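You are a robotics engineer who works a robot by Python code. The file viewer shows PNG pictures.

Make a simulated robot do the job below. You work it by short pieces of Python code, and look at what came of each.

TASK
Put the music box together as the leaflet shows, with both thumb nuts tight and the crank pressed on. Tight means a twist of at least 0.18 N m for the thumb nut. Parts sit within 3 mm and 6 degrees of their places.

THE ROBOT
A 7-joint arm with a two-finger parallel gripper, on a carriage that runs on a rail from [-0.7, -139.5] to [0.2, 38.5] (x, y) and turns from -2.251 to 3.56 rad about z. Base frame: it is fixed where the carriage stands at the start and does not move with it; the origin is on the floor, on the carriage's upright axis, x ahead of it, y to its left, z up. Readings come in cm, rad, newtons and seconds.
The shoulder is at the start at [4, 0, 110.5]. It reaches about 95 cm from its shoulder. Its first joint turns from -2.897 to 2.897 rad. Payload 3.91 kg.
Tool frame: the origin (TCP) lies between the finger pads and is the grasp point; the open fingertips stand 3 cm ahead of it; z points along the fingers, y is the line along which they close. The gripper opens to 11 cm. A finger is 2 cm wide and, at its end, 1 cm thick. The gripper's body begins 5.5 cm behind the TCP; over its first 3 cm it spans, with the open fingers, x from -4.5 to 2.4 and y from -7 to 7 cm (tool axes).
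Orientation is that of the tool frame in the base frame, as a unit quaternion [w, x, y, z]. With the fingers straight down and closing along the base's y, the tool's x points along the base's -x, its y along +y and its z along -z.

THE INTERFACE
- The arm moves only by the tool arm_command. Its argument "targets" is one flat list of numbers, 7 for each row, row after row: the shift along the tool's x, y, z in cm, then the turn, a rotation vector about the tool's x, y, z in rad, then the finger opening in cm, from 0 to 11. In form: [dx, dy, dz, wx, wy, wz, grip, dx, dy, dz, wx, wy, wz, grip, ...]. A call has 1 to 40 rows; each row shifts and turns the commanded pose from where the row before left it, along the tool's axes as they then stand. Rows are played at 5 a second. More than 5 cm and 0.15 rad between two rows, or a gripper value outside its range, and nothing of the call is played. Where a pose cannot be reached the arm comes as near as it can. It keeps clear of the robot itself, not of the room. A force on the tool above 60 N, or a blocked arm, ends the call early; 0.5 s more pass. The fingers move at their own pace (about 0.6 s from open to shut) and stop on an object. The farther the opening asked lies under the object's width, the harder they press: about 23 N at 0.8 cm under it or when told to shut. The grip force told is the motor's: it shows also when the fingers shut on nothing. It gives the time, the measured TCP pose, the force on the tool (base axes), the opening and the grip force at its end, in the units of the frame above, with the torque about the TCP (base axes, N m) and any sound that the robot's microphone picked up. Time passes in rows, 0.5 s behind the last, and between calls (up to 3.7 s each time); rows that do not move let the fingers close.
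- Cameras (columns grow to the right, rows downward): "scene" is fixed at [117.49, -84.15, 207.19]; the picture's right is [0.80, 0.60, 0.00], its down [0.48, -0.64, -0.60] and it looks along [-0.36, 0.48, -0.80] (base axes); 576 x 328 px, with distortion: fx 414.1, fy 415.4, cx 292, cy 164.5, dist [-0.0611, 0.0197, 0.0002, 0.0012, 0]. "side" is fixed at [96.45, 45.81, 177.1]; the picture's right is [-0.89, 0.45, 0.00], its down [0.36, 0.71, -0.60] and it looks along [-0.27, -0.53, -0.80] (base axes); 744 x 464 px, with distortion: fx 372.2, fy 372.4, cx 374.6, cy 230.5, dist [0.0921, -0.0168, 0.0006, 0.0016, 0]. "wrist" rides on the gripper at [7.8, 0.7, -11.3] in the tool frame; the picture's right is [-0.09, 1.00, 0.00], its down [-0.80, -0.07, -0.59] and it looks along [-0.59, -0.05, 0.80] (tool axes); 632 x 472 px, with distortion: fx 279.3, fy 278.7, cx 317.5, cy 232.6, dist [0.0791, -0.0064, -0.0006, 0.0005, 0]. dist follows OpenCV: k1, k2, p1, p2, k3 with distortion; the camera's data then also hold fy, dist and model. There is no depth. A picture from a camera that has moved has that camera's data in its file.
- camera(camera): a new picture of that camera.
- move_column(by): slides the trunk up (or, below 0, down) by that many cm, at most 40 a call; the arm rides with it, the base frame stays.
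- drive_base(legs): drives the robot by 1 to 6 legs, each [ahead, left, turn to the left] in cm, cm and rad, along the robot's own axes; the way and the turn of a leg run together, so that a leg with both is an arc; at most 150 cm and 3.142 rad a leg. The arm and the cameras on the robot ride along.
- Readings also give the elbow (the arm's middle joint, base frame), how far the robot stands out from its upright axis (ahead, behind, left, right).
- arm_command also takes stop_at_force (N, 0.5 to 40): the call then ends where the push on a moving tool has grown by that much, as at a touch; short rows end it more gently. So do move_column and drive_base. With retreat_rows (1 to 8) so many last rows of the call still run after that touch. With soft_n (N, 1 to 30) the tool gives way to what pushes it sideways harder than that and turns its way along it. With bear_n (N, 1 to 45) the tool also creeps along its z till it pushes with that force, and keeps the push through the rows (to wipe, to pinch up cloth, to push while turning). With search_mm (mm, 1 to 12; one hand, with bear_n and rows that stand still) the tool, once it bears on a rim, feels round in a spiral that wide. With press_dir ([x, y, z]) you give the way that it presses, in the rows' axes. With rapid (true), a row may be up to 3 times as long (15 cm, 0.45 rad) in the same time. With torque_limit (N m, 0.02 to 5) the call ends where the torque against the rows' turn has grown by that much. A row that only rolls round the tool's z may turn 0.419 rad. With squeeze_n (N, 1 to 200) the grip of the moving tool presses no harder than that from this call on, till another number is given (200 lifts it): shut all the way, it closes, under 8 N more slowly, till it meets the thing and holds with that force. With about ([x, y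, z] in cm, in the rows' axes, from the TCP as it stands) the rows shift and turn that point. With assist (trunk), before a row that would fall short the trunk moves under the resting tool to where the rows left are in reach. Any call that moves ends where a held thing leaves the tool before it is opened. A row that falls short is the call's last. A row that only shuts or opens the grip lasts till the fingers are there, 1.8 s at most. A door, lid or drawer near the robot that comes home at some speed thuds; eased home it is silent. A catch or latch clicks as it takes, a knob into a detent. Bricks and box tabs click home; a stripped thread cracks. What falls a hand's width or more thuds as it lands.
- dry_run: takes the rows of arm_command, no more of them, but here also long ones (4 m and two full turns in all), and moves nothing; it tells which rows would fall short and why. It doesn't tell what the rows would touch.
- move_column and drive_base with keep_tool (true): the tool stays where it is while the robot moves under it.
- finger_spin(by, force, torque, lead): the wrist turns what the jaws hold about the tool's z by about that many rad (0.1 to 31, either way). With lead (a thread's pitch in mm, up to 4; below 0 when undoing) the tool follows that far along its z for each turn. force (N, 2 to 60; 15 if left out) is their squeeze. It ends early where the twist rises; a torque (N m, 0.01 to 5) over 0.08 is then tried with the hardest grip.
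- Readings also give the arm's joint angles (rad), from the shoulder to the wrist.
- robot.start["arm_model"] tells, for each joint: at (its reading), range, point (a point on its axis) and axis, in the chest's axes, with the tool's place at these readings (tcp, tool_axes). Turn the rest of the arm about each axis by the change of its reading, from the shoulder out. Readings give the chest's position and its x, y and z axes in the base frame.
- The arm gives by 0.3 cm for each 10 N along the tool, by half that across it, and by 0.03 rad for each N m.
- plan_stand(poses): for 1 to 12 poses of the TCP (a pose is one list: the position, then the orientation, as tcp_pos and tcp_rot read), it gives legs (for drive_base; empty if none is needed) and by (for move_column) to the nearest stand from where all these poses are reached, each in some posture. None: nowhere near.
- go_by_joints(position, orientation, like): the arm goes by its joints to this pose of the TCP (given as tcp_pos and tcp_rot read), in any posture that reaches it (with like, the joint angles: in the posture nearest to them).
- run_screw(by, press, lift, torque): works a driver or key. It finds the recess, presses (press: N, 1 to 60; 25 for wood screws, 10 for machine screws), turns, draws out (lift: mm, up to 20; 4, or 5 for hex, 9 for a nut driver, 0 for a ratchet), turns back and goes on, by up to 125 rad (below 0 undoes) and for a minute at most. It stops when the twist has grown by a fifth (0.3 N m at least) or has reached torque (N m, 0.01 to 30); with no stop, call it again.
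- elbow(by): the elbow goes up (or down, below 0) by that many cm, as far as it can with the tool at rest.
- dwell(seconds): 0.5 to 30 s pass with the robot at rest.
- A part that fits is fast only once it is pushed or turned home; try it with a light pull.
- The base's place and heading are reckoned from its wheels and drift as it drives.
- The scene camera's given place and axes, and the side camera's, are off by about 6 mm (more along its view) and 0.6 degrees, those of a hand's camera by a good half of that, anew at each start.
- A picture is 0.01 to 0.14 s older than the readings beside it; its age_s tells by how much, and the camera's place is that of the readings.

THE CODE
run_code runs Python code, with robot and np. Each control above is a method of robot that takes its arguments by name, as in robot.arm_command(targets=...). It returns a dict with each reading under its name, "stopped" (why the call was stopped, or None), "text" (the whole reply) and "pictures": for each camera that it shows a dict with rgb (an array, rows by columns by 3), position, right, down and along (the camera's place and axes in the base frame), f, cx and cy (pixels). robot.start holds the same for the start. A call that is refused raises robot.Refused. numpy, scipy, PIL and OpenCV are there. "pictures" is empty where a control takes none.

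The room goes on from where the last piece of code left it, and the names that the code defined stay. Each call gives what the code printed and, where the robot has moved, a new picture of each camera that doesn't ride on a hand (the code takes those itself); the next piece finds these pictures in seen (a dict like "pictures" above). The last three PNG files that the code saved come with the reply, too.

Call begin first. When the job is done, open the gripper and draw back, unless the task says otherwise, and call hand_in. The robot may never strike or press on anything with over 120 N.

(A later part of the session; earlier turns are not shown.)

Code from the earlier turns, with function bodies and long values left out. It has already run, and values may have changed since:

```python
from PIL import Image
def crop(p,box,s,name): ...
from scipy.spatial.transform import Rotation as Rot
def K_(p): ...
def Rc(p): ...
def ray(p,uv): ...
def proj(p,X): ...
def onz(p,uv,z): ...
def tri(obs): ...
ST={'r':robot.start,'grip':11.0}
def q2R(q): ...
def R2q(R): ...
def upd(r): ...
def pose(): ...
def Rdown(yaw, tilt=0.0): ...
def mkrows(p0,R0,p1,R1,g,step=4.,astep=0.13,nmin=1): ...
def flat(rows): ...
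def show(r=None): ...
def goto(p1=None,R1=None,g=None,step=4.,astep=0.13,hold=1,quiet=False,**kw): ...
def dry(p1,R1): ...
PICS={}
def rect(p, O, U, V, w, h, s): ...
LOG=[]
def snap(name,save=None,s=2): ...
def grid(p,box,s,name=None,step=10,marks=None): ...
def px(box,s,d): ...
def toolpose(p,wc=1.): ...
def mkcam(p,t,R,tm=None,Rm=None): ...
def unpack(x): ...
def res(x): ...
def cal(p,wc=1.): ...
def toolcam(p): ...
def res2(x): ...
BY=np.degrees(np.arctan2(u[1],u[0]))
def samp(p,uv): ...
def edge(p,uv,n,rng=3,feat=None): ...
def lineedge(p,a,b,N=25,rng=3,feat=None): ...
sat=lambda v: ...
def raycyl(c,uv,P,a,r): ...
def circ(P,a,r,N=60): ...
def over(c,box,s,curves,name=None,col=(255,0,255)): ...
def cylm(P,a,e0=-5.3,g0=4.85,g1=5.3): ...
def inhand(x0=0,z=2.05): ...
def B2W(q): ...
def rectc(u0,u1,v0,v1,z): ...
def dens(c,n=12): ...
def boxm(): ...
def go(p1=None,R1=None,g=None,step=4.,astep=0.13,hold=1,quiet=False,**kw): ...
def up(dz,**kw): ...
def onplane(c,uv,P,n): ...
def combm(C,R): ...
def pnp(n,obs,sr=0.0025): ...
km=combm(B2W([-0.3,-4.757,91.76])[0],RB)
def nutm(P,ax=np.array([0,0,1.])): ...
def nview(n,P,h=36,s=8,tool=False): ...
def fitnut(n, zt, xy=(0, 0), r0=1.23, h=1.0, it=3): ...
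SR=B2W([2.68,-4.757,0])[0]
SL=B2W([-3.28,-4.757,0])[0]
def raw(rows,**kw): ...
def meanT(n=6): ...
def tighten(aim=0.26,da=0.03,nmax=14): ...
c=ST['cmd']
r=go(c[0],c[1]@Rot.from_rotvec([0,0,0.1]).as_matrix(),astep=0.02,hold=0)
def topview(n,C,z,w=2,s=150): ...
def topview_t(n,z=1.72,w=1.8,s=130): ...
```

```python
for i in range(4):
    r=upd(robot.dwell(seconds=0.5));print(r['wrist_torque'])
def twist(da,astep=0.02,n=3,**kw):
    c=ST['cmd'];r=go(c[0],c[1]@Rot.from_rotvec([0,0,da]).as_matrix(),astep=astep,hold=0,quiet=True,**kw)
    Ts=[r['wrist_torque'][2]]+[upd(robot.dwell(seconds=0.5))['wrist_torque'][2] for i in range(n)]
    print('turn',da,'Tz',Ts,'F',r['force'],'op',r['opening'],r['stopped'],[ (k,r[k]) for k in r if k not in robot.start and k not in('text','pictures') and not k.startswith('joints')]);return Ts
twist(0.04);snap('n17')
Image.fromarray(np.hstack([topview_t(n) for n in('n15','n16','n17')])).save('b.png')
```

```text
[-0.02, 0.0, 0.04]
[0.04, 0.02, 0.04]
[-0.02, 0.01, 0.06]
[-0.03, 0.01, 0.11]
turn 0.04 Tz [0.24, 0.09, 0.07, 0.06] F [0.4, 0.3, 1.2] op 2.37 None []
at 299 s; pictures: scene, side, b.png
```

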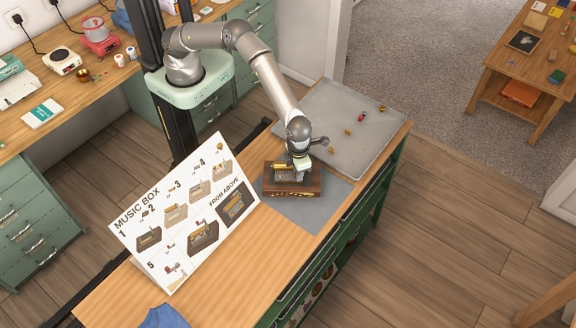

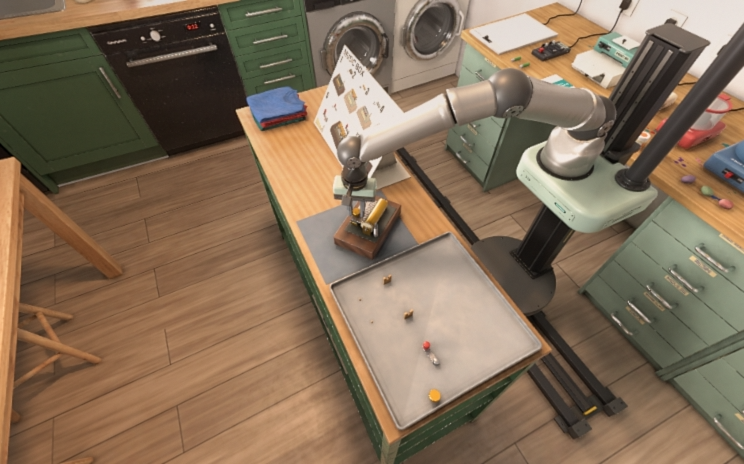

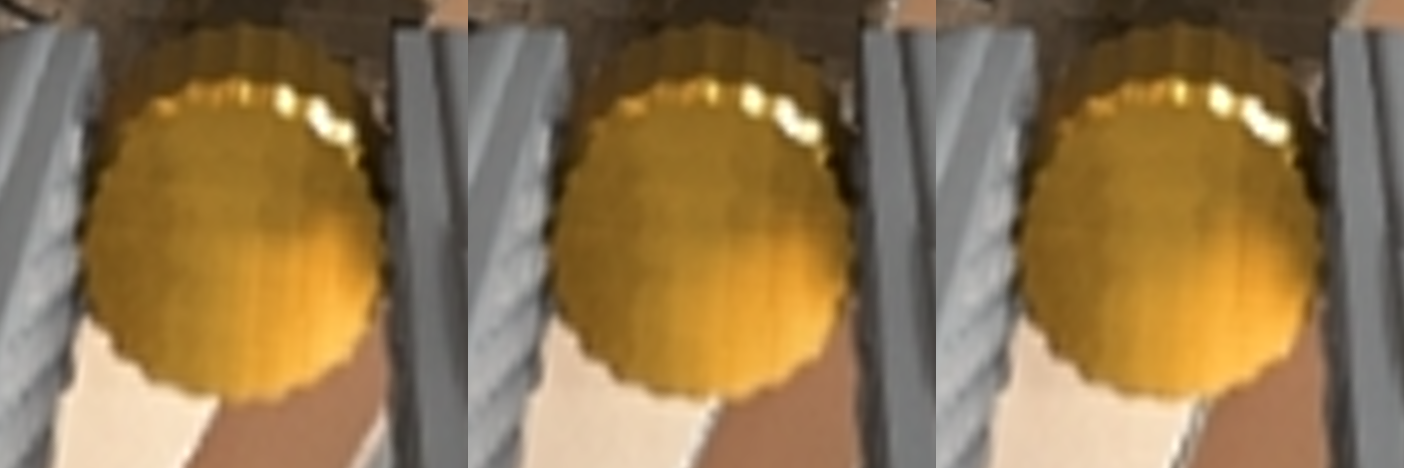

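```python
L=[]
for i in range(8):
    L.append(twist(0.04,n=0,torque_limit=0.36)[0])
    if len(L)>=3 and np.mean(L[-3:])>0.27: break
snap('n18')
Image.fromarray(np.hstack([topview_t(n) for n in('n16','n17','n18')])).save('b.png')
```

```text
turn 0.04 Tz [0.19] F [-1.2, 0.1, 0.5] op 2.37 None []
turn 0.04 Tz [0.25] F [0.1, -1.2, -0.6] op 2.37 None []
turn 0.04 Tz [0.22] F [-0.9, 0.1, -0.2] op 2.37 None []
turn 0.04 Tz [0.24] F [0.4, -0.4, 0.0] op 2.37 None []
turn 0.04 Tz [0.22] F [0.2, 0.4, 0.1] op 2.37 None []
turn 0.04 Tz [0.18] F [0.0, 0.1, -0.2] op 2.37 None []
turn 0.04 Tz [0.25] F [-0.1, 0.6, 0.2] op 2.37 None []
turn 0.04 Tz [0.19] F [0.2, -0.4, -1.1] op 2.37 None []
at 306 s; pictures: scene, side, b.png
```

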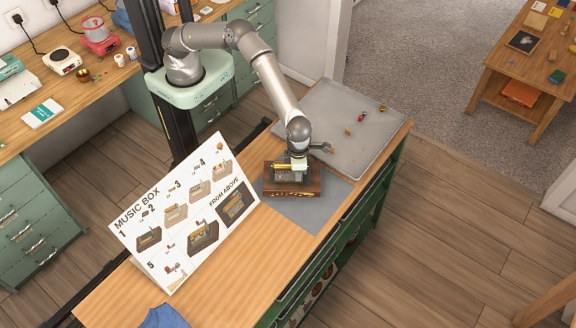

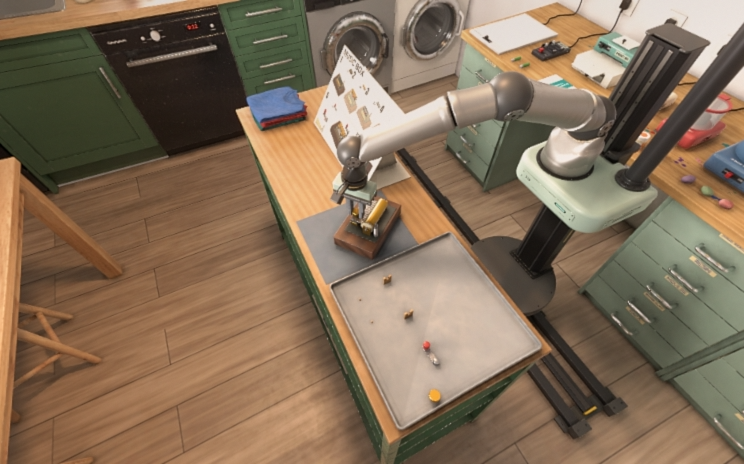

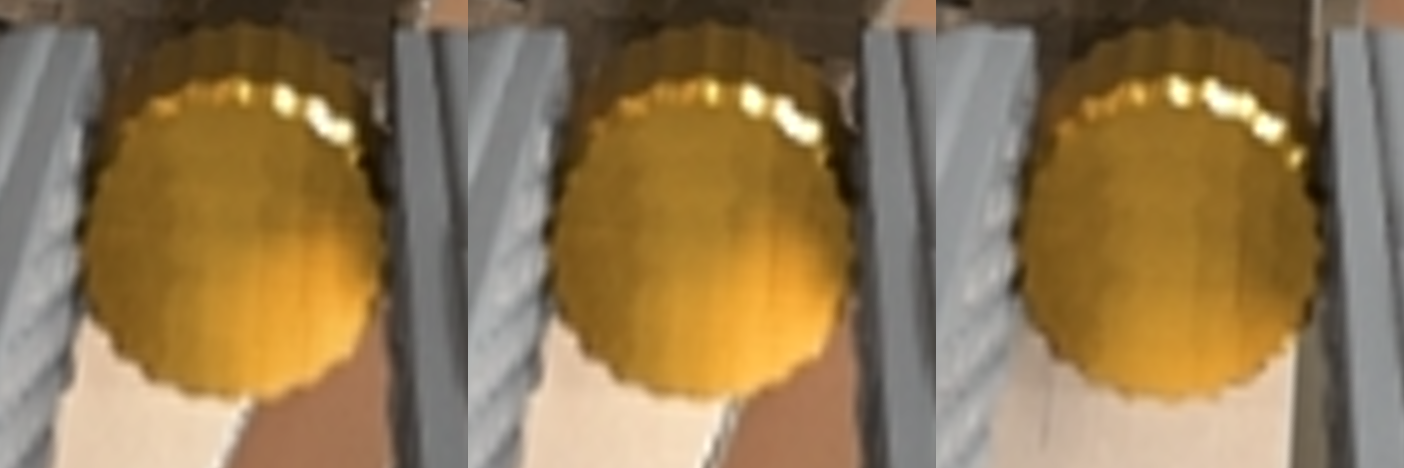

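```python
def polar(n,x,zt=1.75,r=(1.05,1.35),a=(-180,180)):
    c=toolcam(n);A=np.radians(np.arange(a[0],a[1],0.5));Rr=np.linspace(r[0],r[1],40)
    P=np.stack([x[0]+Rr[:,None]*np.cos(A),x[1]+Rr[:,None]*np.sin(A),np.full((40,len(A)),zt)],-1)
    return np.clip(samp(c,proj(c,P.reshape(-1,3))).reshape(40,len(A),3),0,255)
ims=[]
for n in('n14','n15','n16','n17','n18'):
    im=polar(n,[-0.07,0.0],a=(-60,240));ims.append(im)
    R=PICS[n]['Rt'];print(n,np.degrees(np.arctan2(R[1,0],R[0,0])))
Image.fromarray(np.vstack(ims).astype('u1')).resize((1500,700),Image.BICUBIC).save('b.png')
over(cal('n18'),(130,60,470,290),4.5,boxm()+km,'a.png');
```

```text
n14 82.70607214516227
n15 65.75935492949766
n16 60.3562137581235
n17 57.741465078572794
n18 39.878381951731974
at 306 s; pictures: b.png, a.png
```

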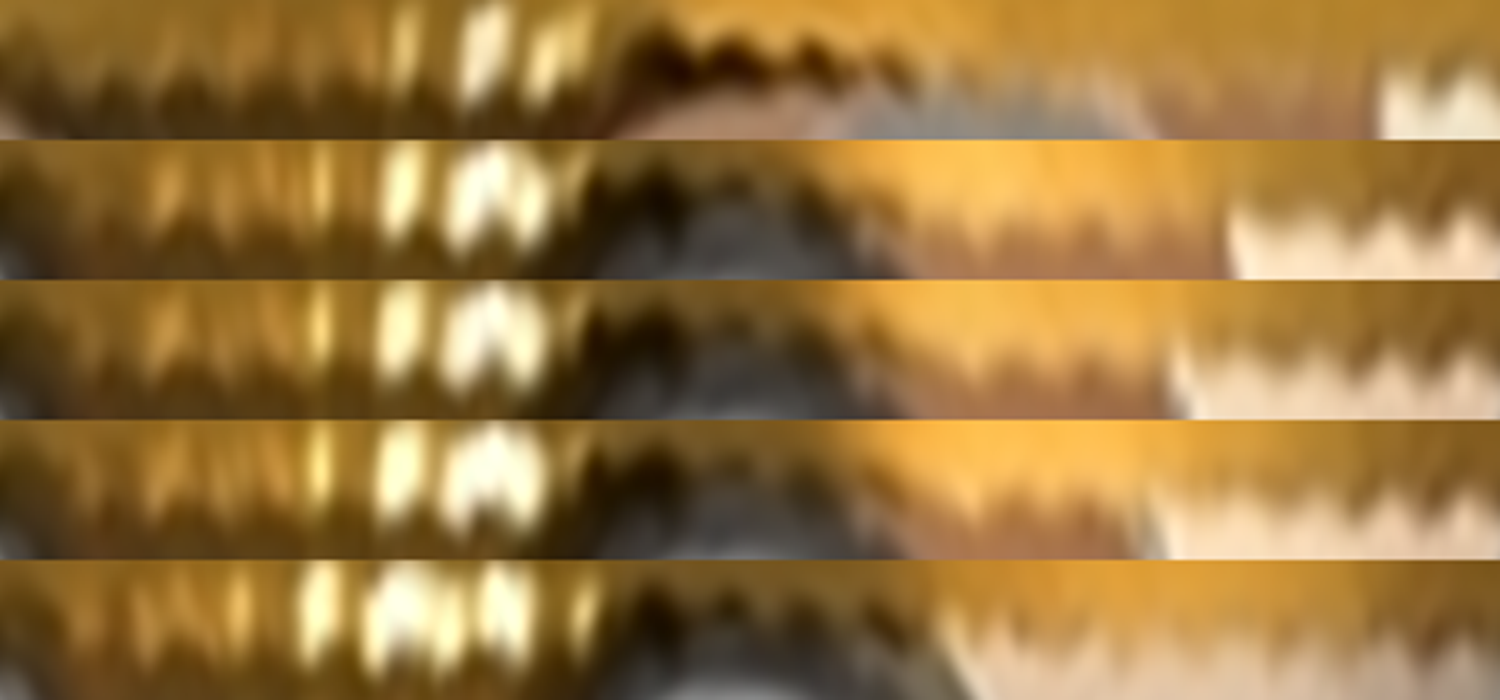

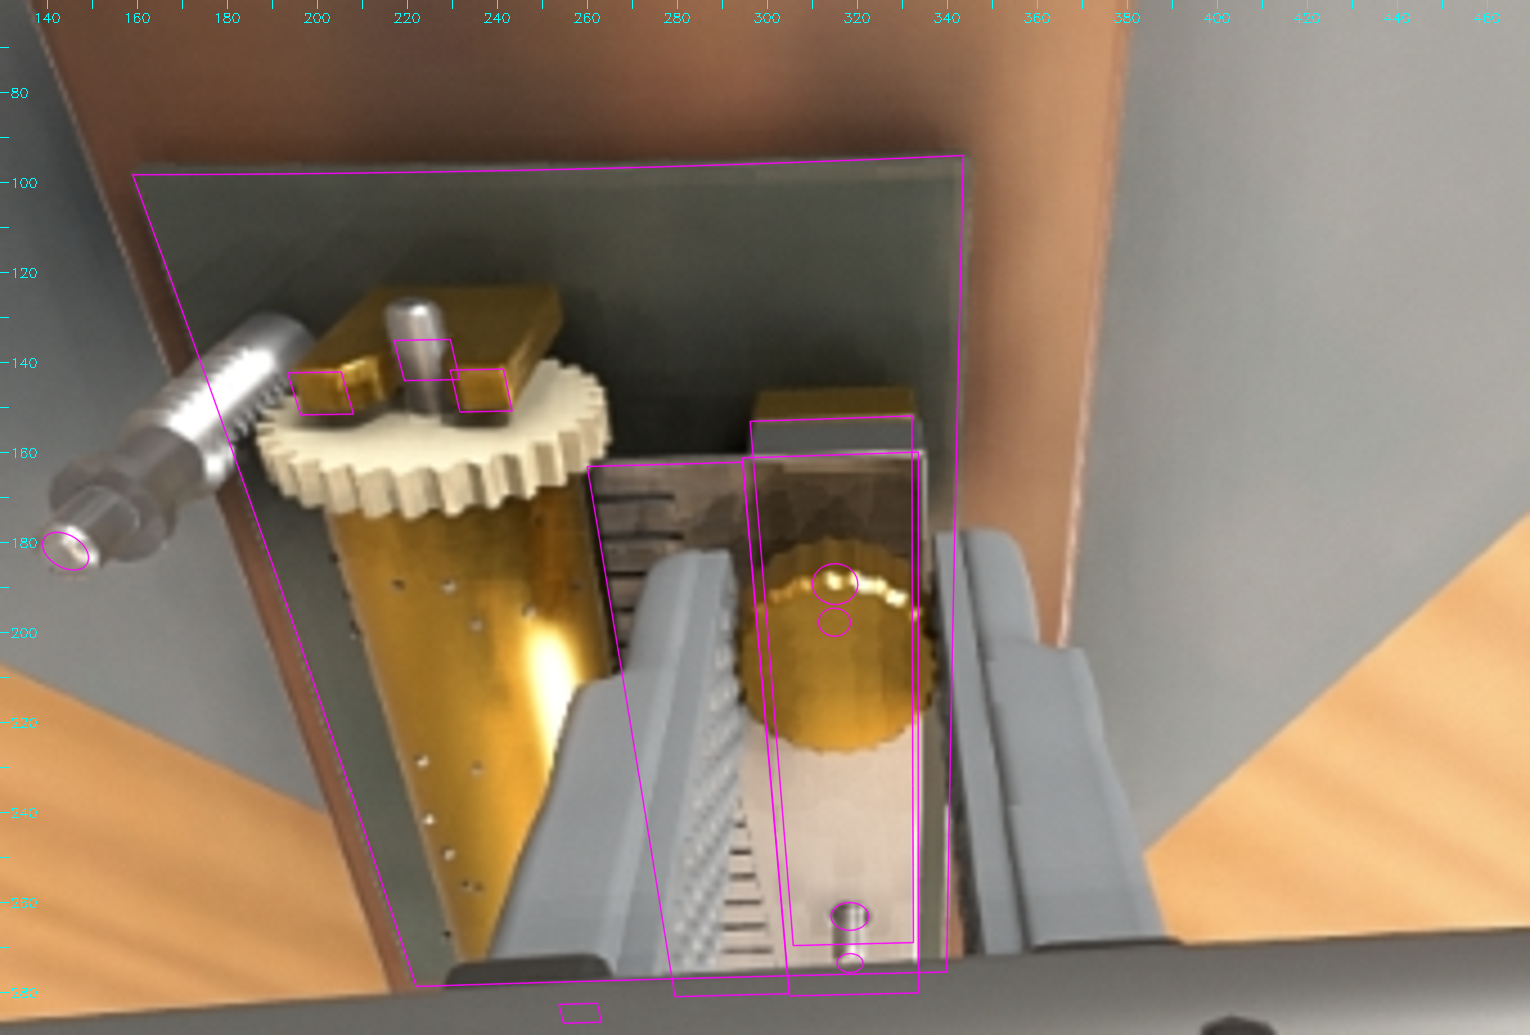

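```python
go(g=4.0,hold=3)
up(4,step=1,stop_at_force=5,quiet=True)
go(SR+[0,0,100],Rdown(150),g=11,quiet=True)
go(SR+[0,0,100],Rdown(255),hold=2);snap('s0')
dry(SR+[0,0,98],Rdown(255,-30))
go(SR+[0,0,100],Rdown(255,-30),quiet=True)
Rt=Rdown(255,-30);h=np.array([np.cos(np.radians(255)),np.sin(np.radians(255)),0])
go(SR+[0,0,98]+h*4,Rt,step=1,hold=2,stop_at_force=4);snap('s1')
c=cal('s1');u,v=proj(c,SR+[0,0,92.5])[0].astype(int);b=(int(u-60),int(v-40),int(u+60),int(v+40));print(b)
Image.fromarray(np.vstack([grid(c,b,9),over(c,b,9,nutm(SR+[0,0,93.86])+km)])).save('a.png')
```

```text
t 307.2 pos [ 69.96 -17.25  95.68] err [ 0.02 -0.02 -0.01] rerr [-0.097 -0.007  0.1  ] F [0.2, 0.17, 0.25] T [-0.01, 0.01, 0.0] op 3.95 gf 0.2 stop 
t 316.4 pos [ 70.02 -17.29  99.89] err [ 0.113 -0.058 -0.11 ] rerr [ 0.161 -0.021  0.368] F [-0.09, 0.09, 0.03] T [0.01, 0.0, -0.01] op 10.97 gf 0.0 stop 
every row is in reach
t 320.4 pos [ 68.88 -21.06  97.85] err [ 0.008  0.036 -0.15 ] rerr [-0.007 -0.008  0.279] F [0.57, -0.15, 0.28] T [0.03, -0.01, 0.02] op 10.97 gf 0.0 stop 
(256, 138, 376, 218)
at 320 s; pictures: scene, side, a.png
```

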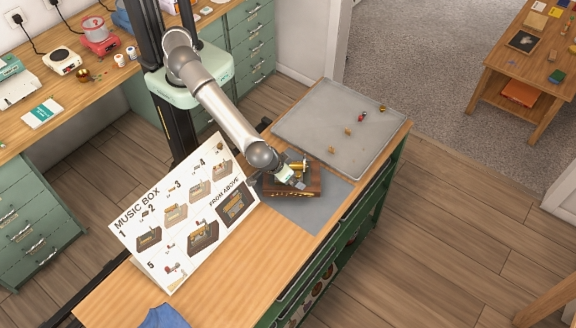

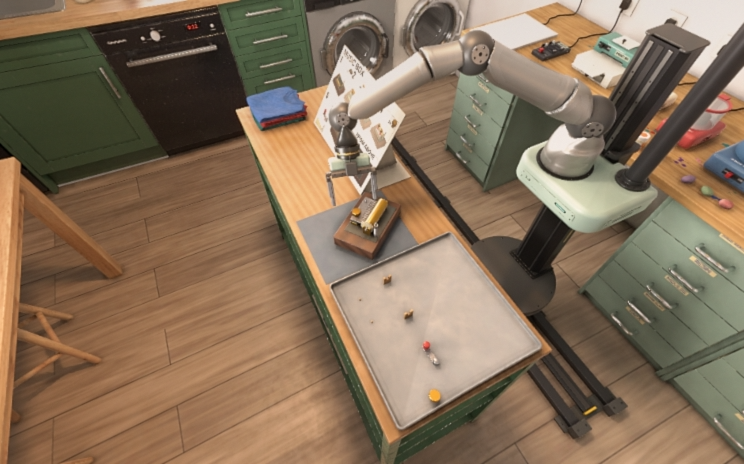

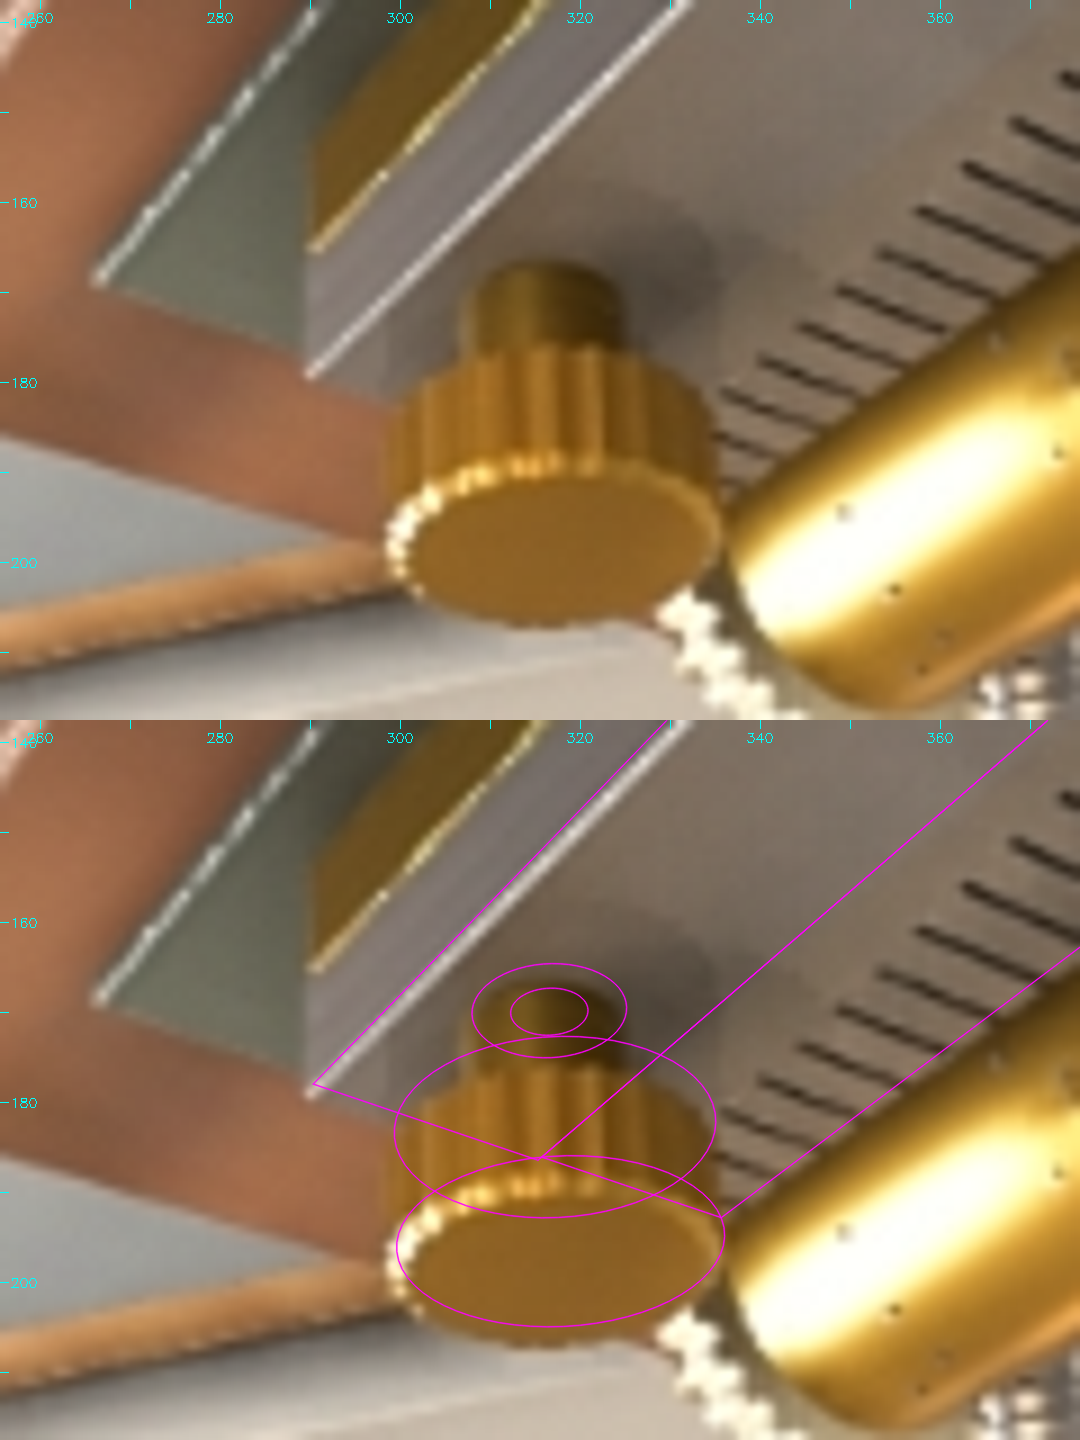

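```python
go(SR+[0,0,102],Rdown(255,-15),quiet=True)
go([64,-8,106],Rdown(240),quiet=True)
r=upd(robot.drive_base(legs=[[0,32,0]]));ST['cmd']=pose();print(r['text']);LOG.clear()
N2=np.array([75.2,33.3,87.5])
go([70,29,100],Rdown(270),g=6,hold=2);snap('m0')
dry([N2[0],N2[1],89.2],Rdown(270))
crop(PICS['m0'],(0,0,632,300),2.4,'a.png')
```

```text
time_s: 325.4
tcp_pos: [64.2, 24.14, 105.95]
tcp_rot: [0.001, -0.503, 0.865, -0.001]
force: [0.7, 0.4, 0.1]
wrist_torque: [0.01, 0.0, 0.01]
opening: 10.97
grip_force: 0.0
joint angles: [0.209, 0.66, 0.26, 1.372, -0.176, 1.131, -0.979]
elbow: [30.1, 22.48, 138.4]
trunk travel left (down, up): [-55.1, 3.9]
robot x, y, heading: [0.25, 26.61, 0.001]
stands out: [70.6, 20.9, 32.8, 187.4]
chest position: [0.14, 26.76, 110.61]
chest axes: [[1.0, 0.0016, -0.0001], [-0.0016, 1.0, 0.0001], [0.0001, -0.0001, 1.0]]
t 327.3 pos [69.98 28.93 99.95] err [-0.02 -0.07 -0.05] rerr [ 0.243 -0.081 -0.162] F [0.29, 0.29, 0.1] T [-0.02, 0.01, 0.0] op 6.01 gf 0.0 stop 
every row is in reach
at 327 s; pictures: scene, side, a.png
```

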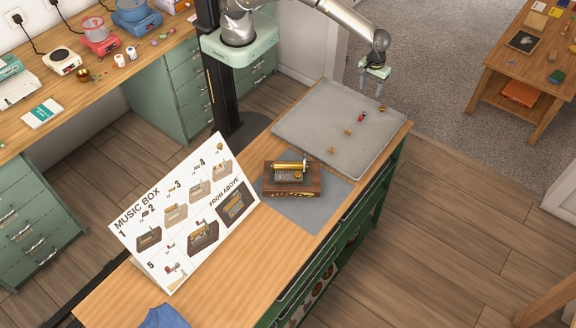

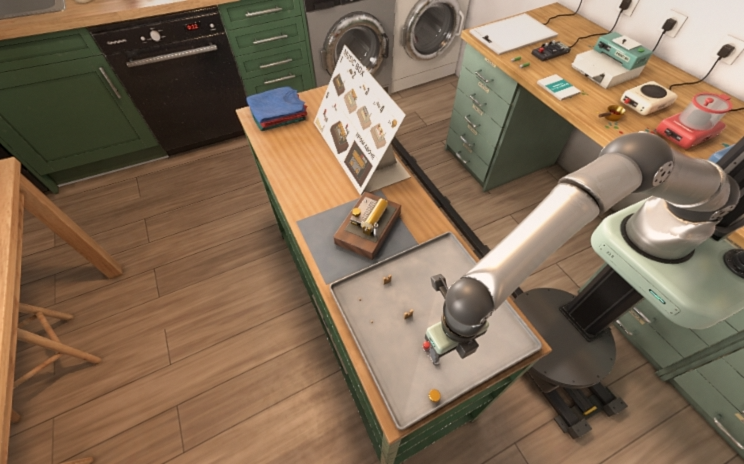

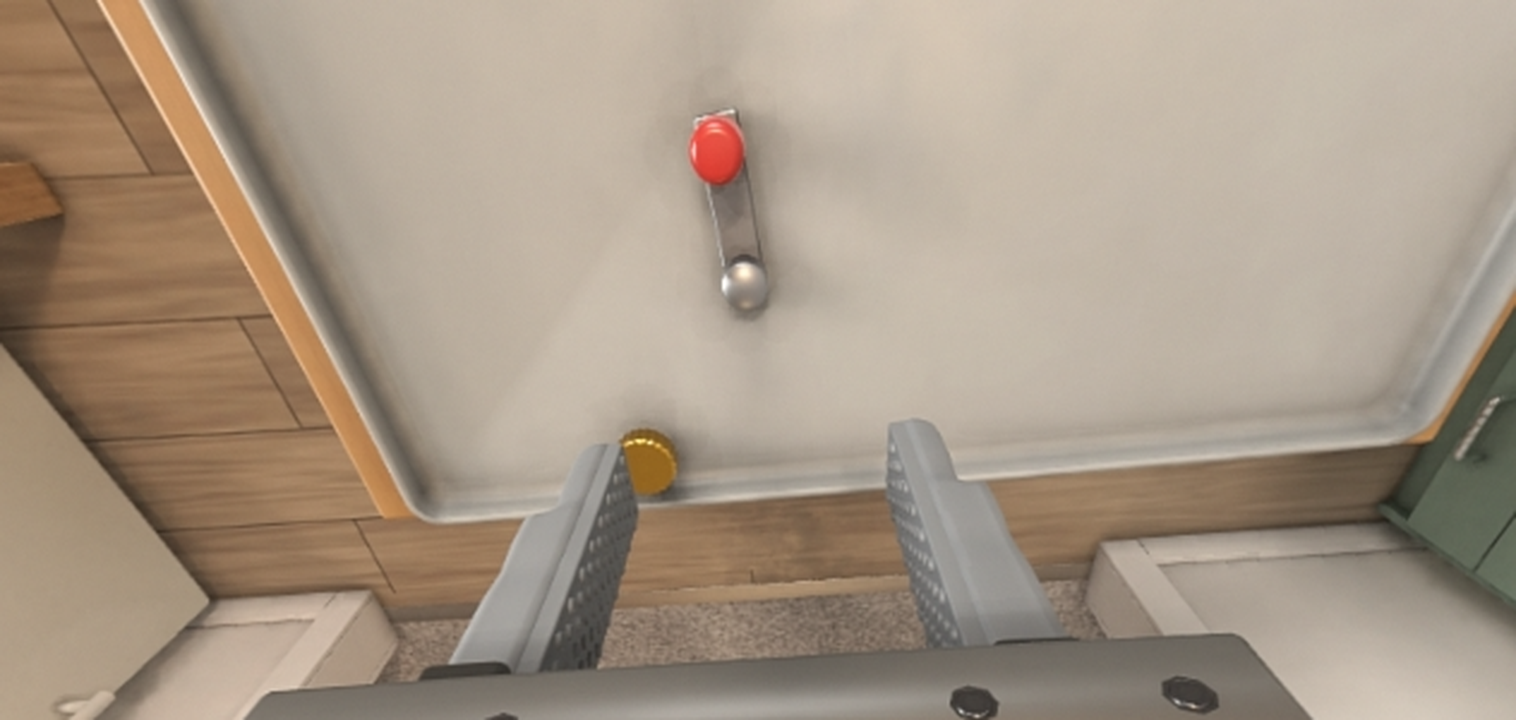

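```python
X=onz(cal('m0'),(648/2.4,465/2.4),87.5);print(X)
go([X[0],X[1],94],Rdown(180),g=4.5,hold=2);snap('m1')
x1=fitnut('m1',6.5)
go([X[0],X[1],94],Rdown(270),hold=2);snap('m2')
x2=fitnut('m2',6.5);print(ST['r']['elbow'],ST['r']['joint angles'])
ob=[(cal(n),proj(toolcam(n),[x[0],x[1],6.5])[0]) for n,x in(('m1',x1),('m2',x2))];print(tri(ob))
Image.fromarray(np.hstack([nview(n,np.array([x[0],x[1],6.5]),h=60,s=5,tool=True) for n,x in(('m1',x1),('m2',x2))])).save('a.png')
```

```text
[74.864 33.669 87.5  ]
t 330.4 pos [74.74 33.69 94.11] err [-0.124  0.021  0.11 ] rerr [ 0.     0.458 -0.115] F [0.08, 0.24, 0.38] T [0.0, 0.01, 0.03] op 4.5 gf 0.1 stop 
m1 nut in tool [-0.354  0.131  1.217] 0.016707069944998265
t 333.5 pos [74.82 33.62 94.01] err [-0.044 -0.049  0.01 ] rerr [-0.162  0.162  0.   ] F [-0.21, -0.1, 0.35] T [0.01, 0.05, 0.01] op 4.5 gf 0.0 stop 
m2 nut in tool [-0.325 -0.218  1.229] 0.018312625184249365
[40.11, 27.53, 122.97] [0.014, 1.145, 0.291, 0.792, -0.284, 1.237, -1.365]
(array([75.008, 33.824, 87.746]), array([0.003, 0.003]))
m1 (258, 110, 378, 230)
m2 (253, 110, 373, 230)
at 334 s; pictures: scene, side, a.png
```

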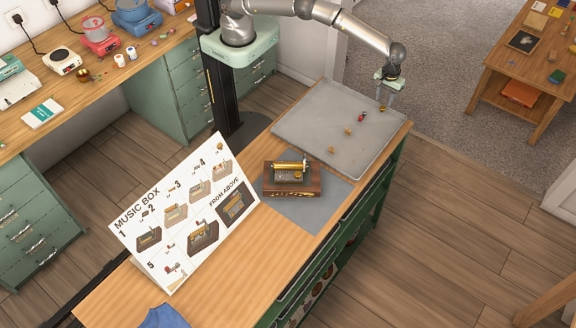

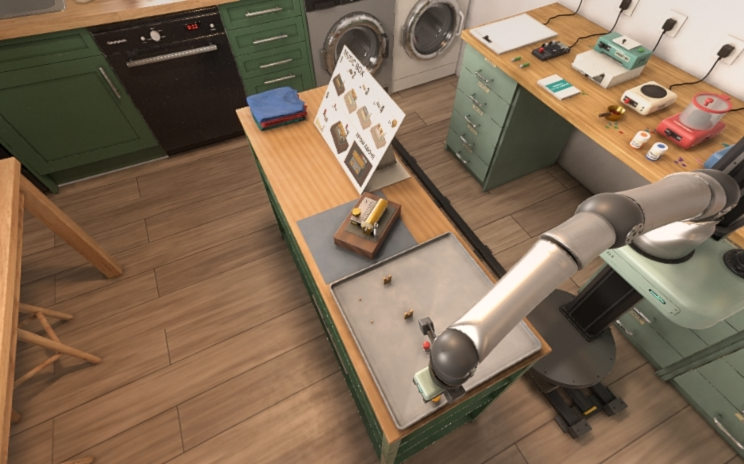

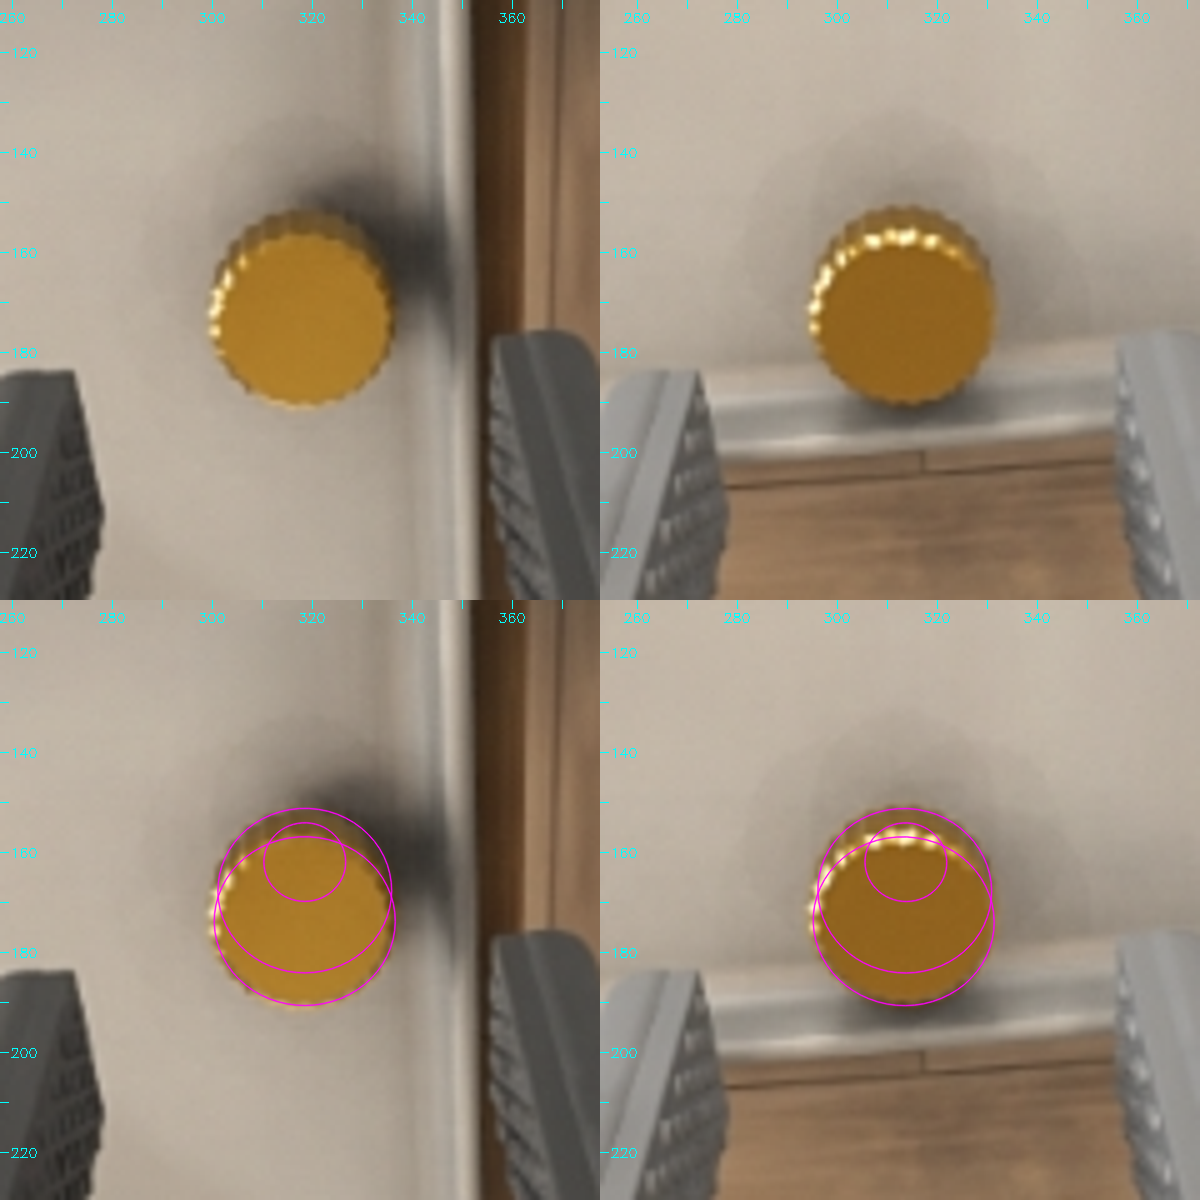

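```python
go([75.06,33.88,91],hold=2);snap('m3');x=fitnut('m3',3.5)
c=ST['cmd'];go(c[0]+c[1]@[x[0]+0.04,x[1],0],hold=0,quiet=True)
c=ST['cmd'];go([c[0][0],c[0][1],89.3],step=0.5,hold=2,stop_at_force=3);snap('m4');x=fitnut('m4',1.75)
c=ST['cmd'];go(c[0]+c[1]@[x[0]+0.04,x[1],0],hold=1);snap('m5');x=fitnut('m5',1.75)
Image.fromarray(np.hstack([nview(n,np.array([x[0],x[1],1.75]),tool=True) for n in('n4','m5')])).save('a.png')
```

```text
t 334.3 pos [74.97 33.94 91.02] err [-0.09  0.06  0.02] rerr [-0.162  0.162 -0.081] F [0.06, 0.04, -0.32] T [0.04, 0.03, -0.01] op 4.5 gf 0.0 stop 
m3 nut in tool [-0.072 -0.052  1.236] 0.020935285302464024
t 336.0 pos [74.99 33.88 89.33] err [-0.122 -0.032  0.03 ] rerr [-0.162  0.162 -0.081] F [0.44, -0.43, 0.46] T [-0.01, 0.0, -0.01] op 4.5 gf 0.1 stop 
m4 nut in tool [-0.024 -0.037  1.236] 0.021058587552948982
t 336.5 pos [74.99 33.88 89.35] err [-0.16  -0.016  0.05 ] rerr [-0.162  0.162 -0.081] F [0.7, 0.3, -0.7] T [-0.02, 0.02, 0.01] op 4.5 gf 0.1 stop 
m5 nut in tool [-0.018 -0.024  1.237] 0.020016975217822752
n4 (279, 164, 351, 236)
m5 (279, 164, 351, 236)
at 337 s; pictures: scene, side, a.png
```

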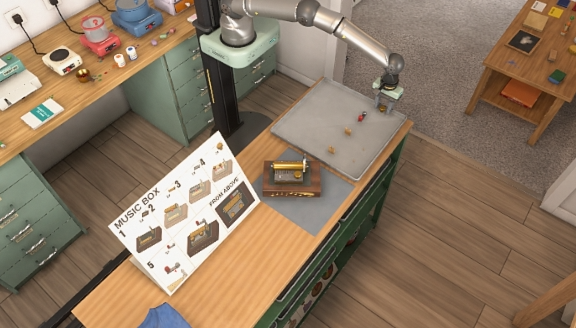

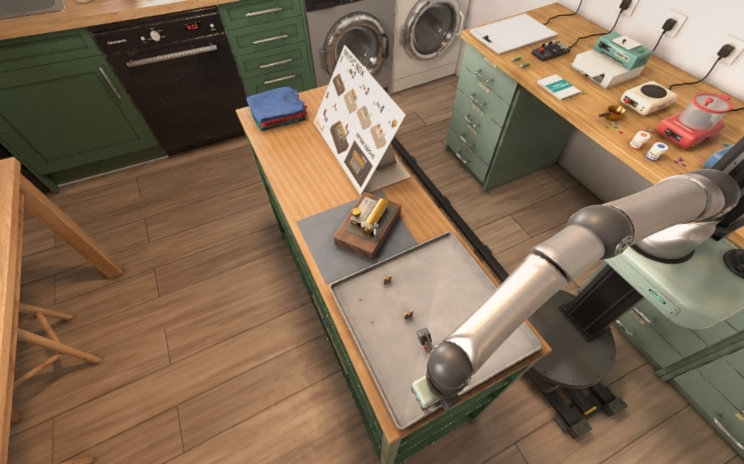

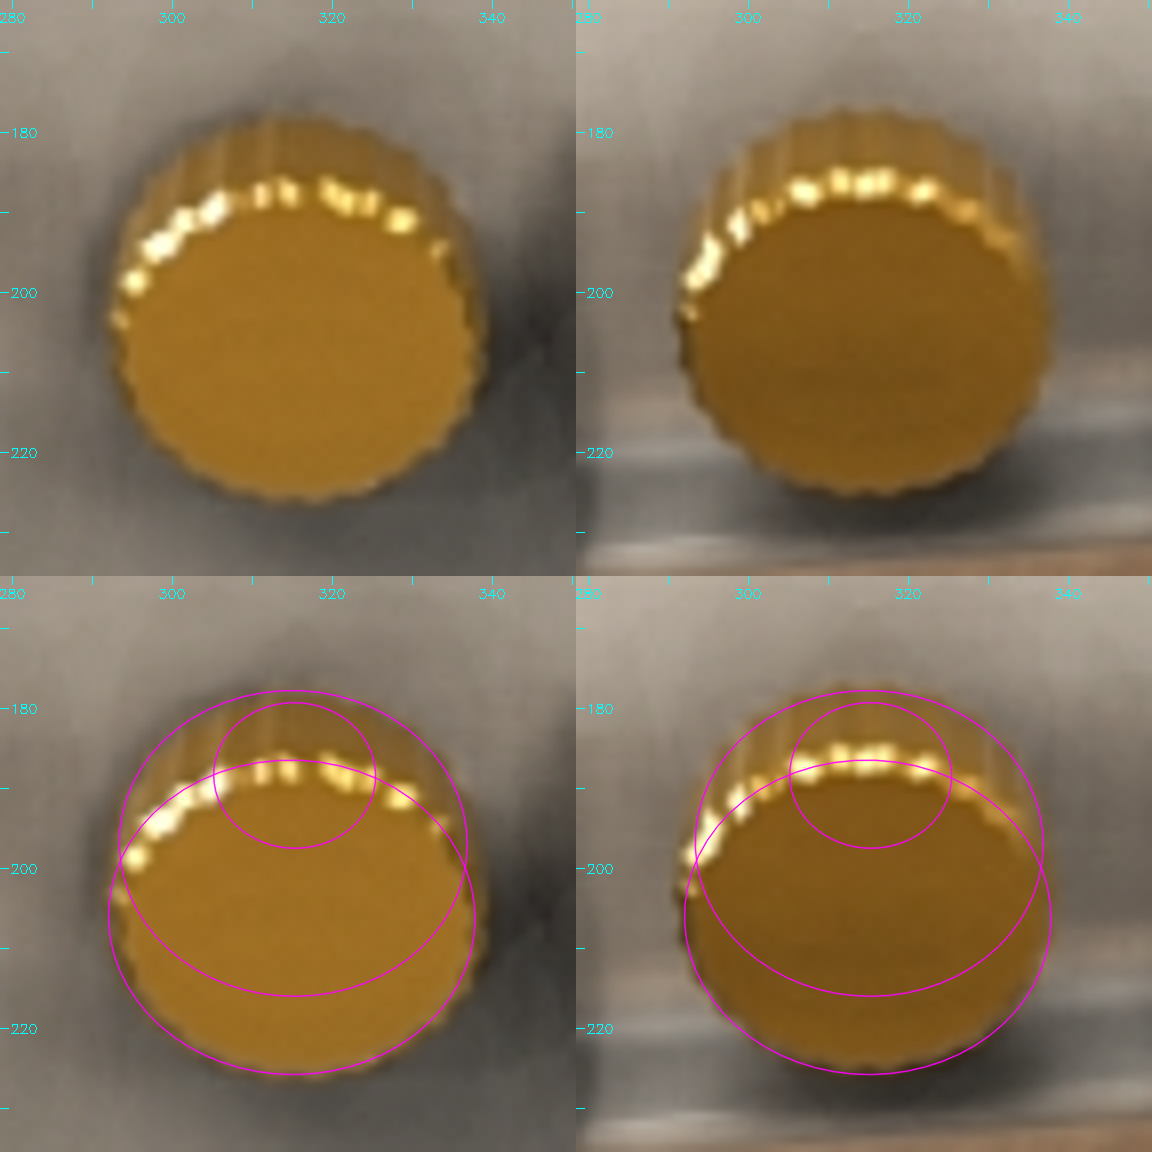

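```python
go(g=2.9,hold=2,quiet=True);go(g=1.2,hold=5);snap('m6');fitnut('m6',1.75)
up(2.5,step=.5,quiet=True);go([72,32,100],step=3,quiet=True);go([62,22,106],Rdown(270),quiet=True)
r=upd(robot.drive_base(legs=[[0,-25,0]]));ST['cmd']=pose();print(r['text']);LOG.clear()
snap('m7');fitnut('m7',1.75)
go(SL+[0,0,103],Rdown(BY+270),step=3,hold=2);snap('m8');print(ST['r']['elbow'],ST['r']['joint angles'])
over(cal('m8'),(140,50,480,290),4.5,boxm()+km,'a.png');
```

```text
t 339.1 pos [74.99 33.88 89.34] err [-0.16  -0.016  0.04 ] rerr [-0.162  0.162 -0.081] F [0.2, 0.03, -0.03] T [0.0, 0.03, 0.01] op 2.37 gf 22.8 stop 
m6 nut in tool [-0.017 -0.014  1.233] 0.022329942235281397
time_s: 344.8
tcp_pos: [61.81, -3.1, 106.06]
tcp_rot: [-0.002, -0.706, 0.708, 0.0]
force: [0.5, 0.3, 0.0]
wrist_torque: [0.0, 0.02, -0.01]
opening: 2.37
grip_force: 22.9
joint angles: [0.304, 0.618, 0.328, 1.459, -0.215, 1.103, -1.503]
elbow: [28.22, -4.62, 139.62]
trunk travel left (down, up): [-55.1, 3.9]
robot x, y, heading: [0.17, 1.76, -0.002]
stands out: [67.5, 20.9, 57.6, 162.5]
chest position: [0.03, 1.83, 110.69]
chest axes: [[1.0, -0.0015, 0.0], [0.0015, 1.0, 0.0001], [0.0, -0.0001, 1.0]]
m7 nut in tool [ 0.011 -0.017  1.201] 0.013174655205300478
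t 347.4 pos [ 65.16 -20.68 102.96] err [ 0.046  0.095 -0.04 ] rerr [0.    0.    0.144] F [0.24, -0.06, -0.34] T [0.0, 0.01, -0.01] op 2.37 gf 22.9 stop 
[30.72, -13.62, 132.77] [0.572, 0.86, 0.424, 1.136, -0.34, 1.211, -2.372]
at 347 s; pictures: scene, side, a.png
```

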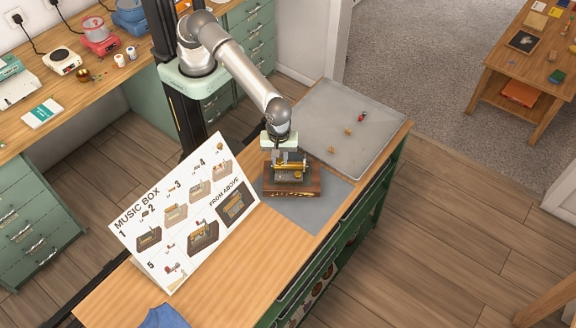

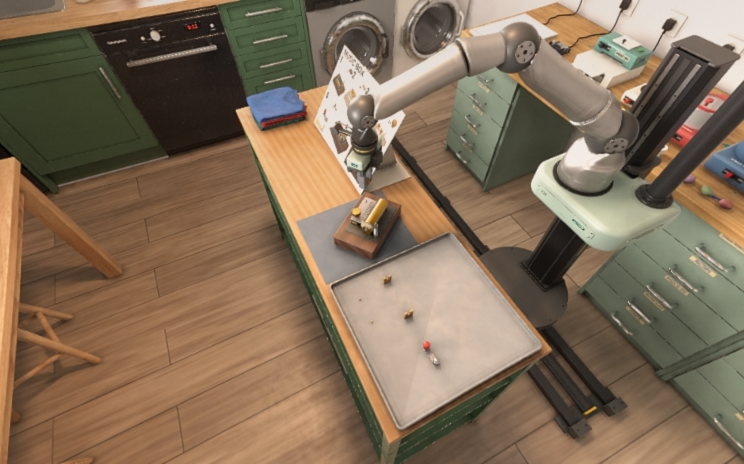

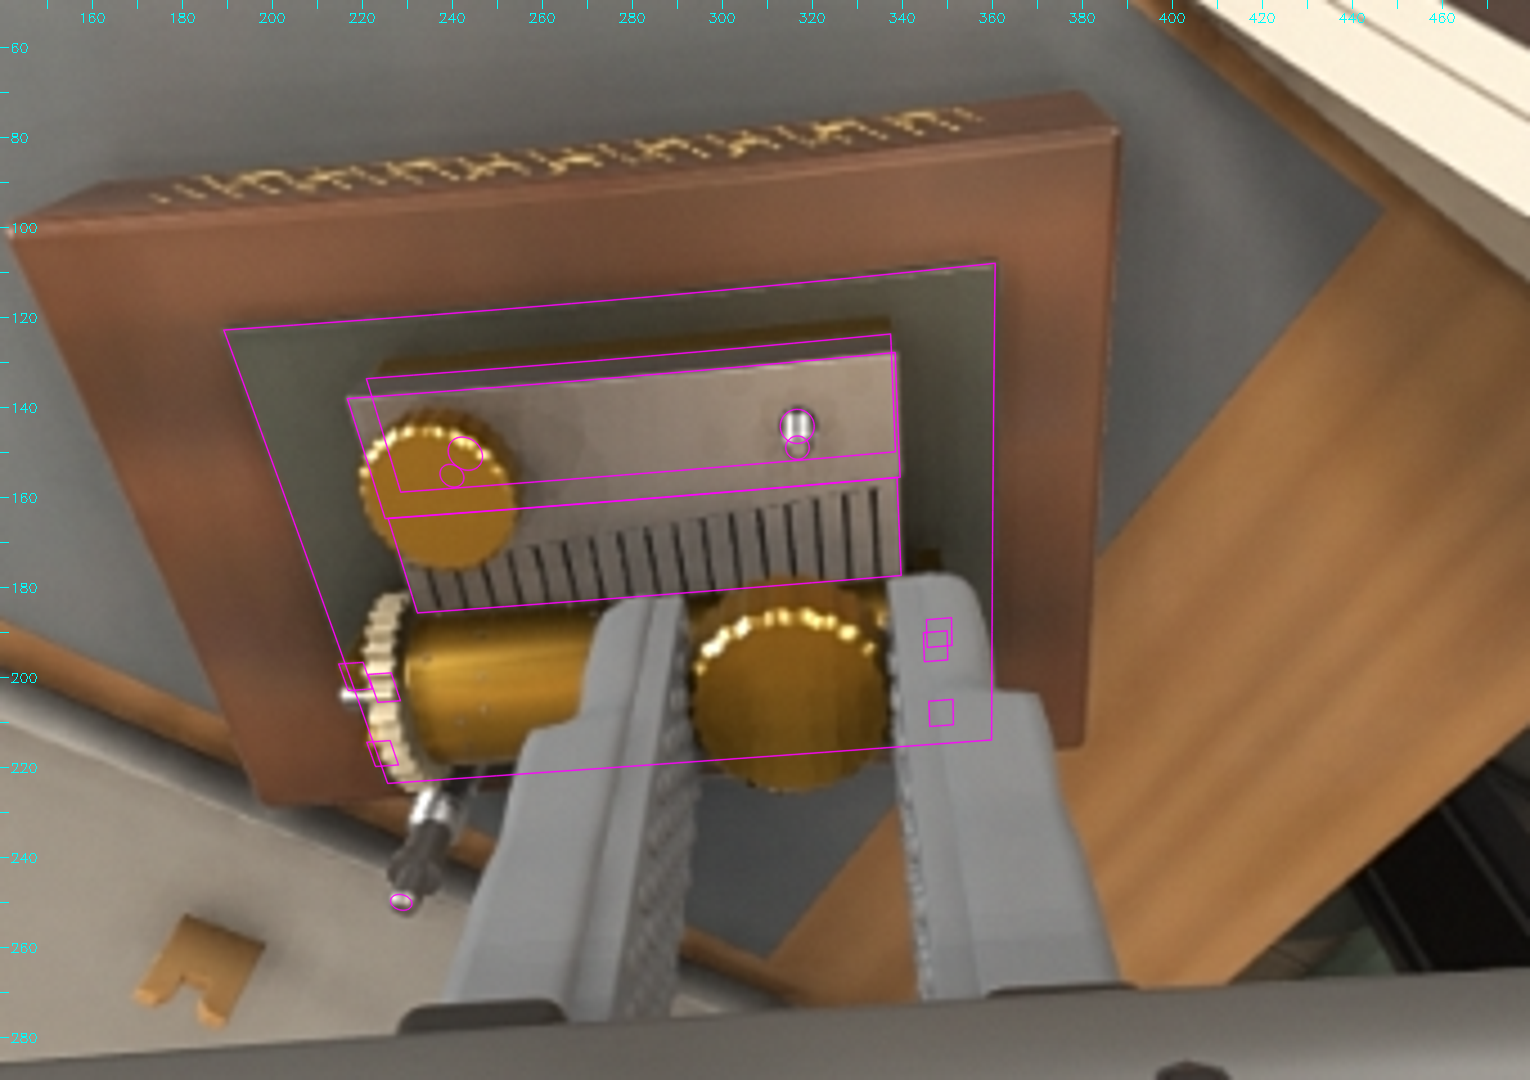

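```python
go(SL+[0,0,97.6],step=1,hold=3,stop_at_force=3);snap('m9')
over(cal('m9'),(130,90,410,290),5.4,boxm()+km,'a.png');
```

```text
t 350.3 pos [ 65.02 -20.79  97.33] err [-0.094 -0.015 -0.27 ] rerr [0.    0.    0.144] F [0.12, 0.19, -0.43] T [-0.02, 0.01, 0.0] op 2.37 gf 22.4 stop
at 350 s; pictures: scene, side, a.png
```

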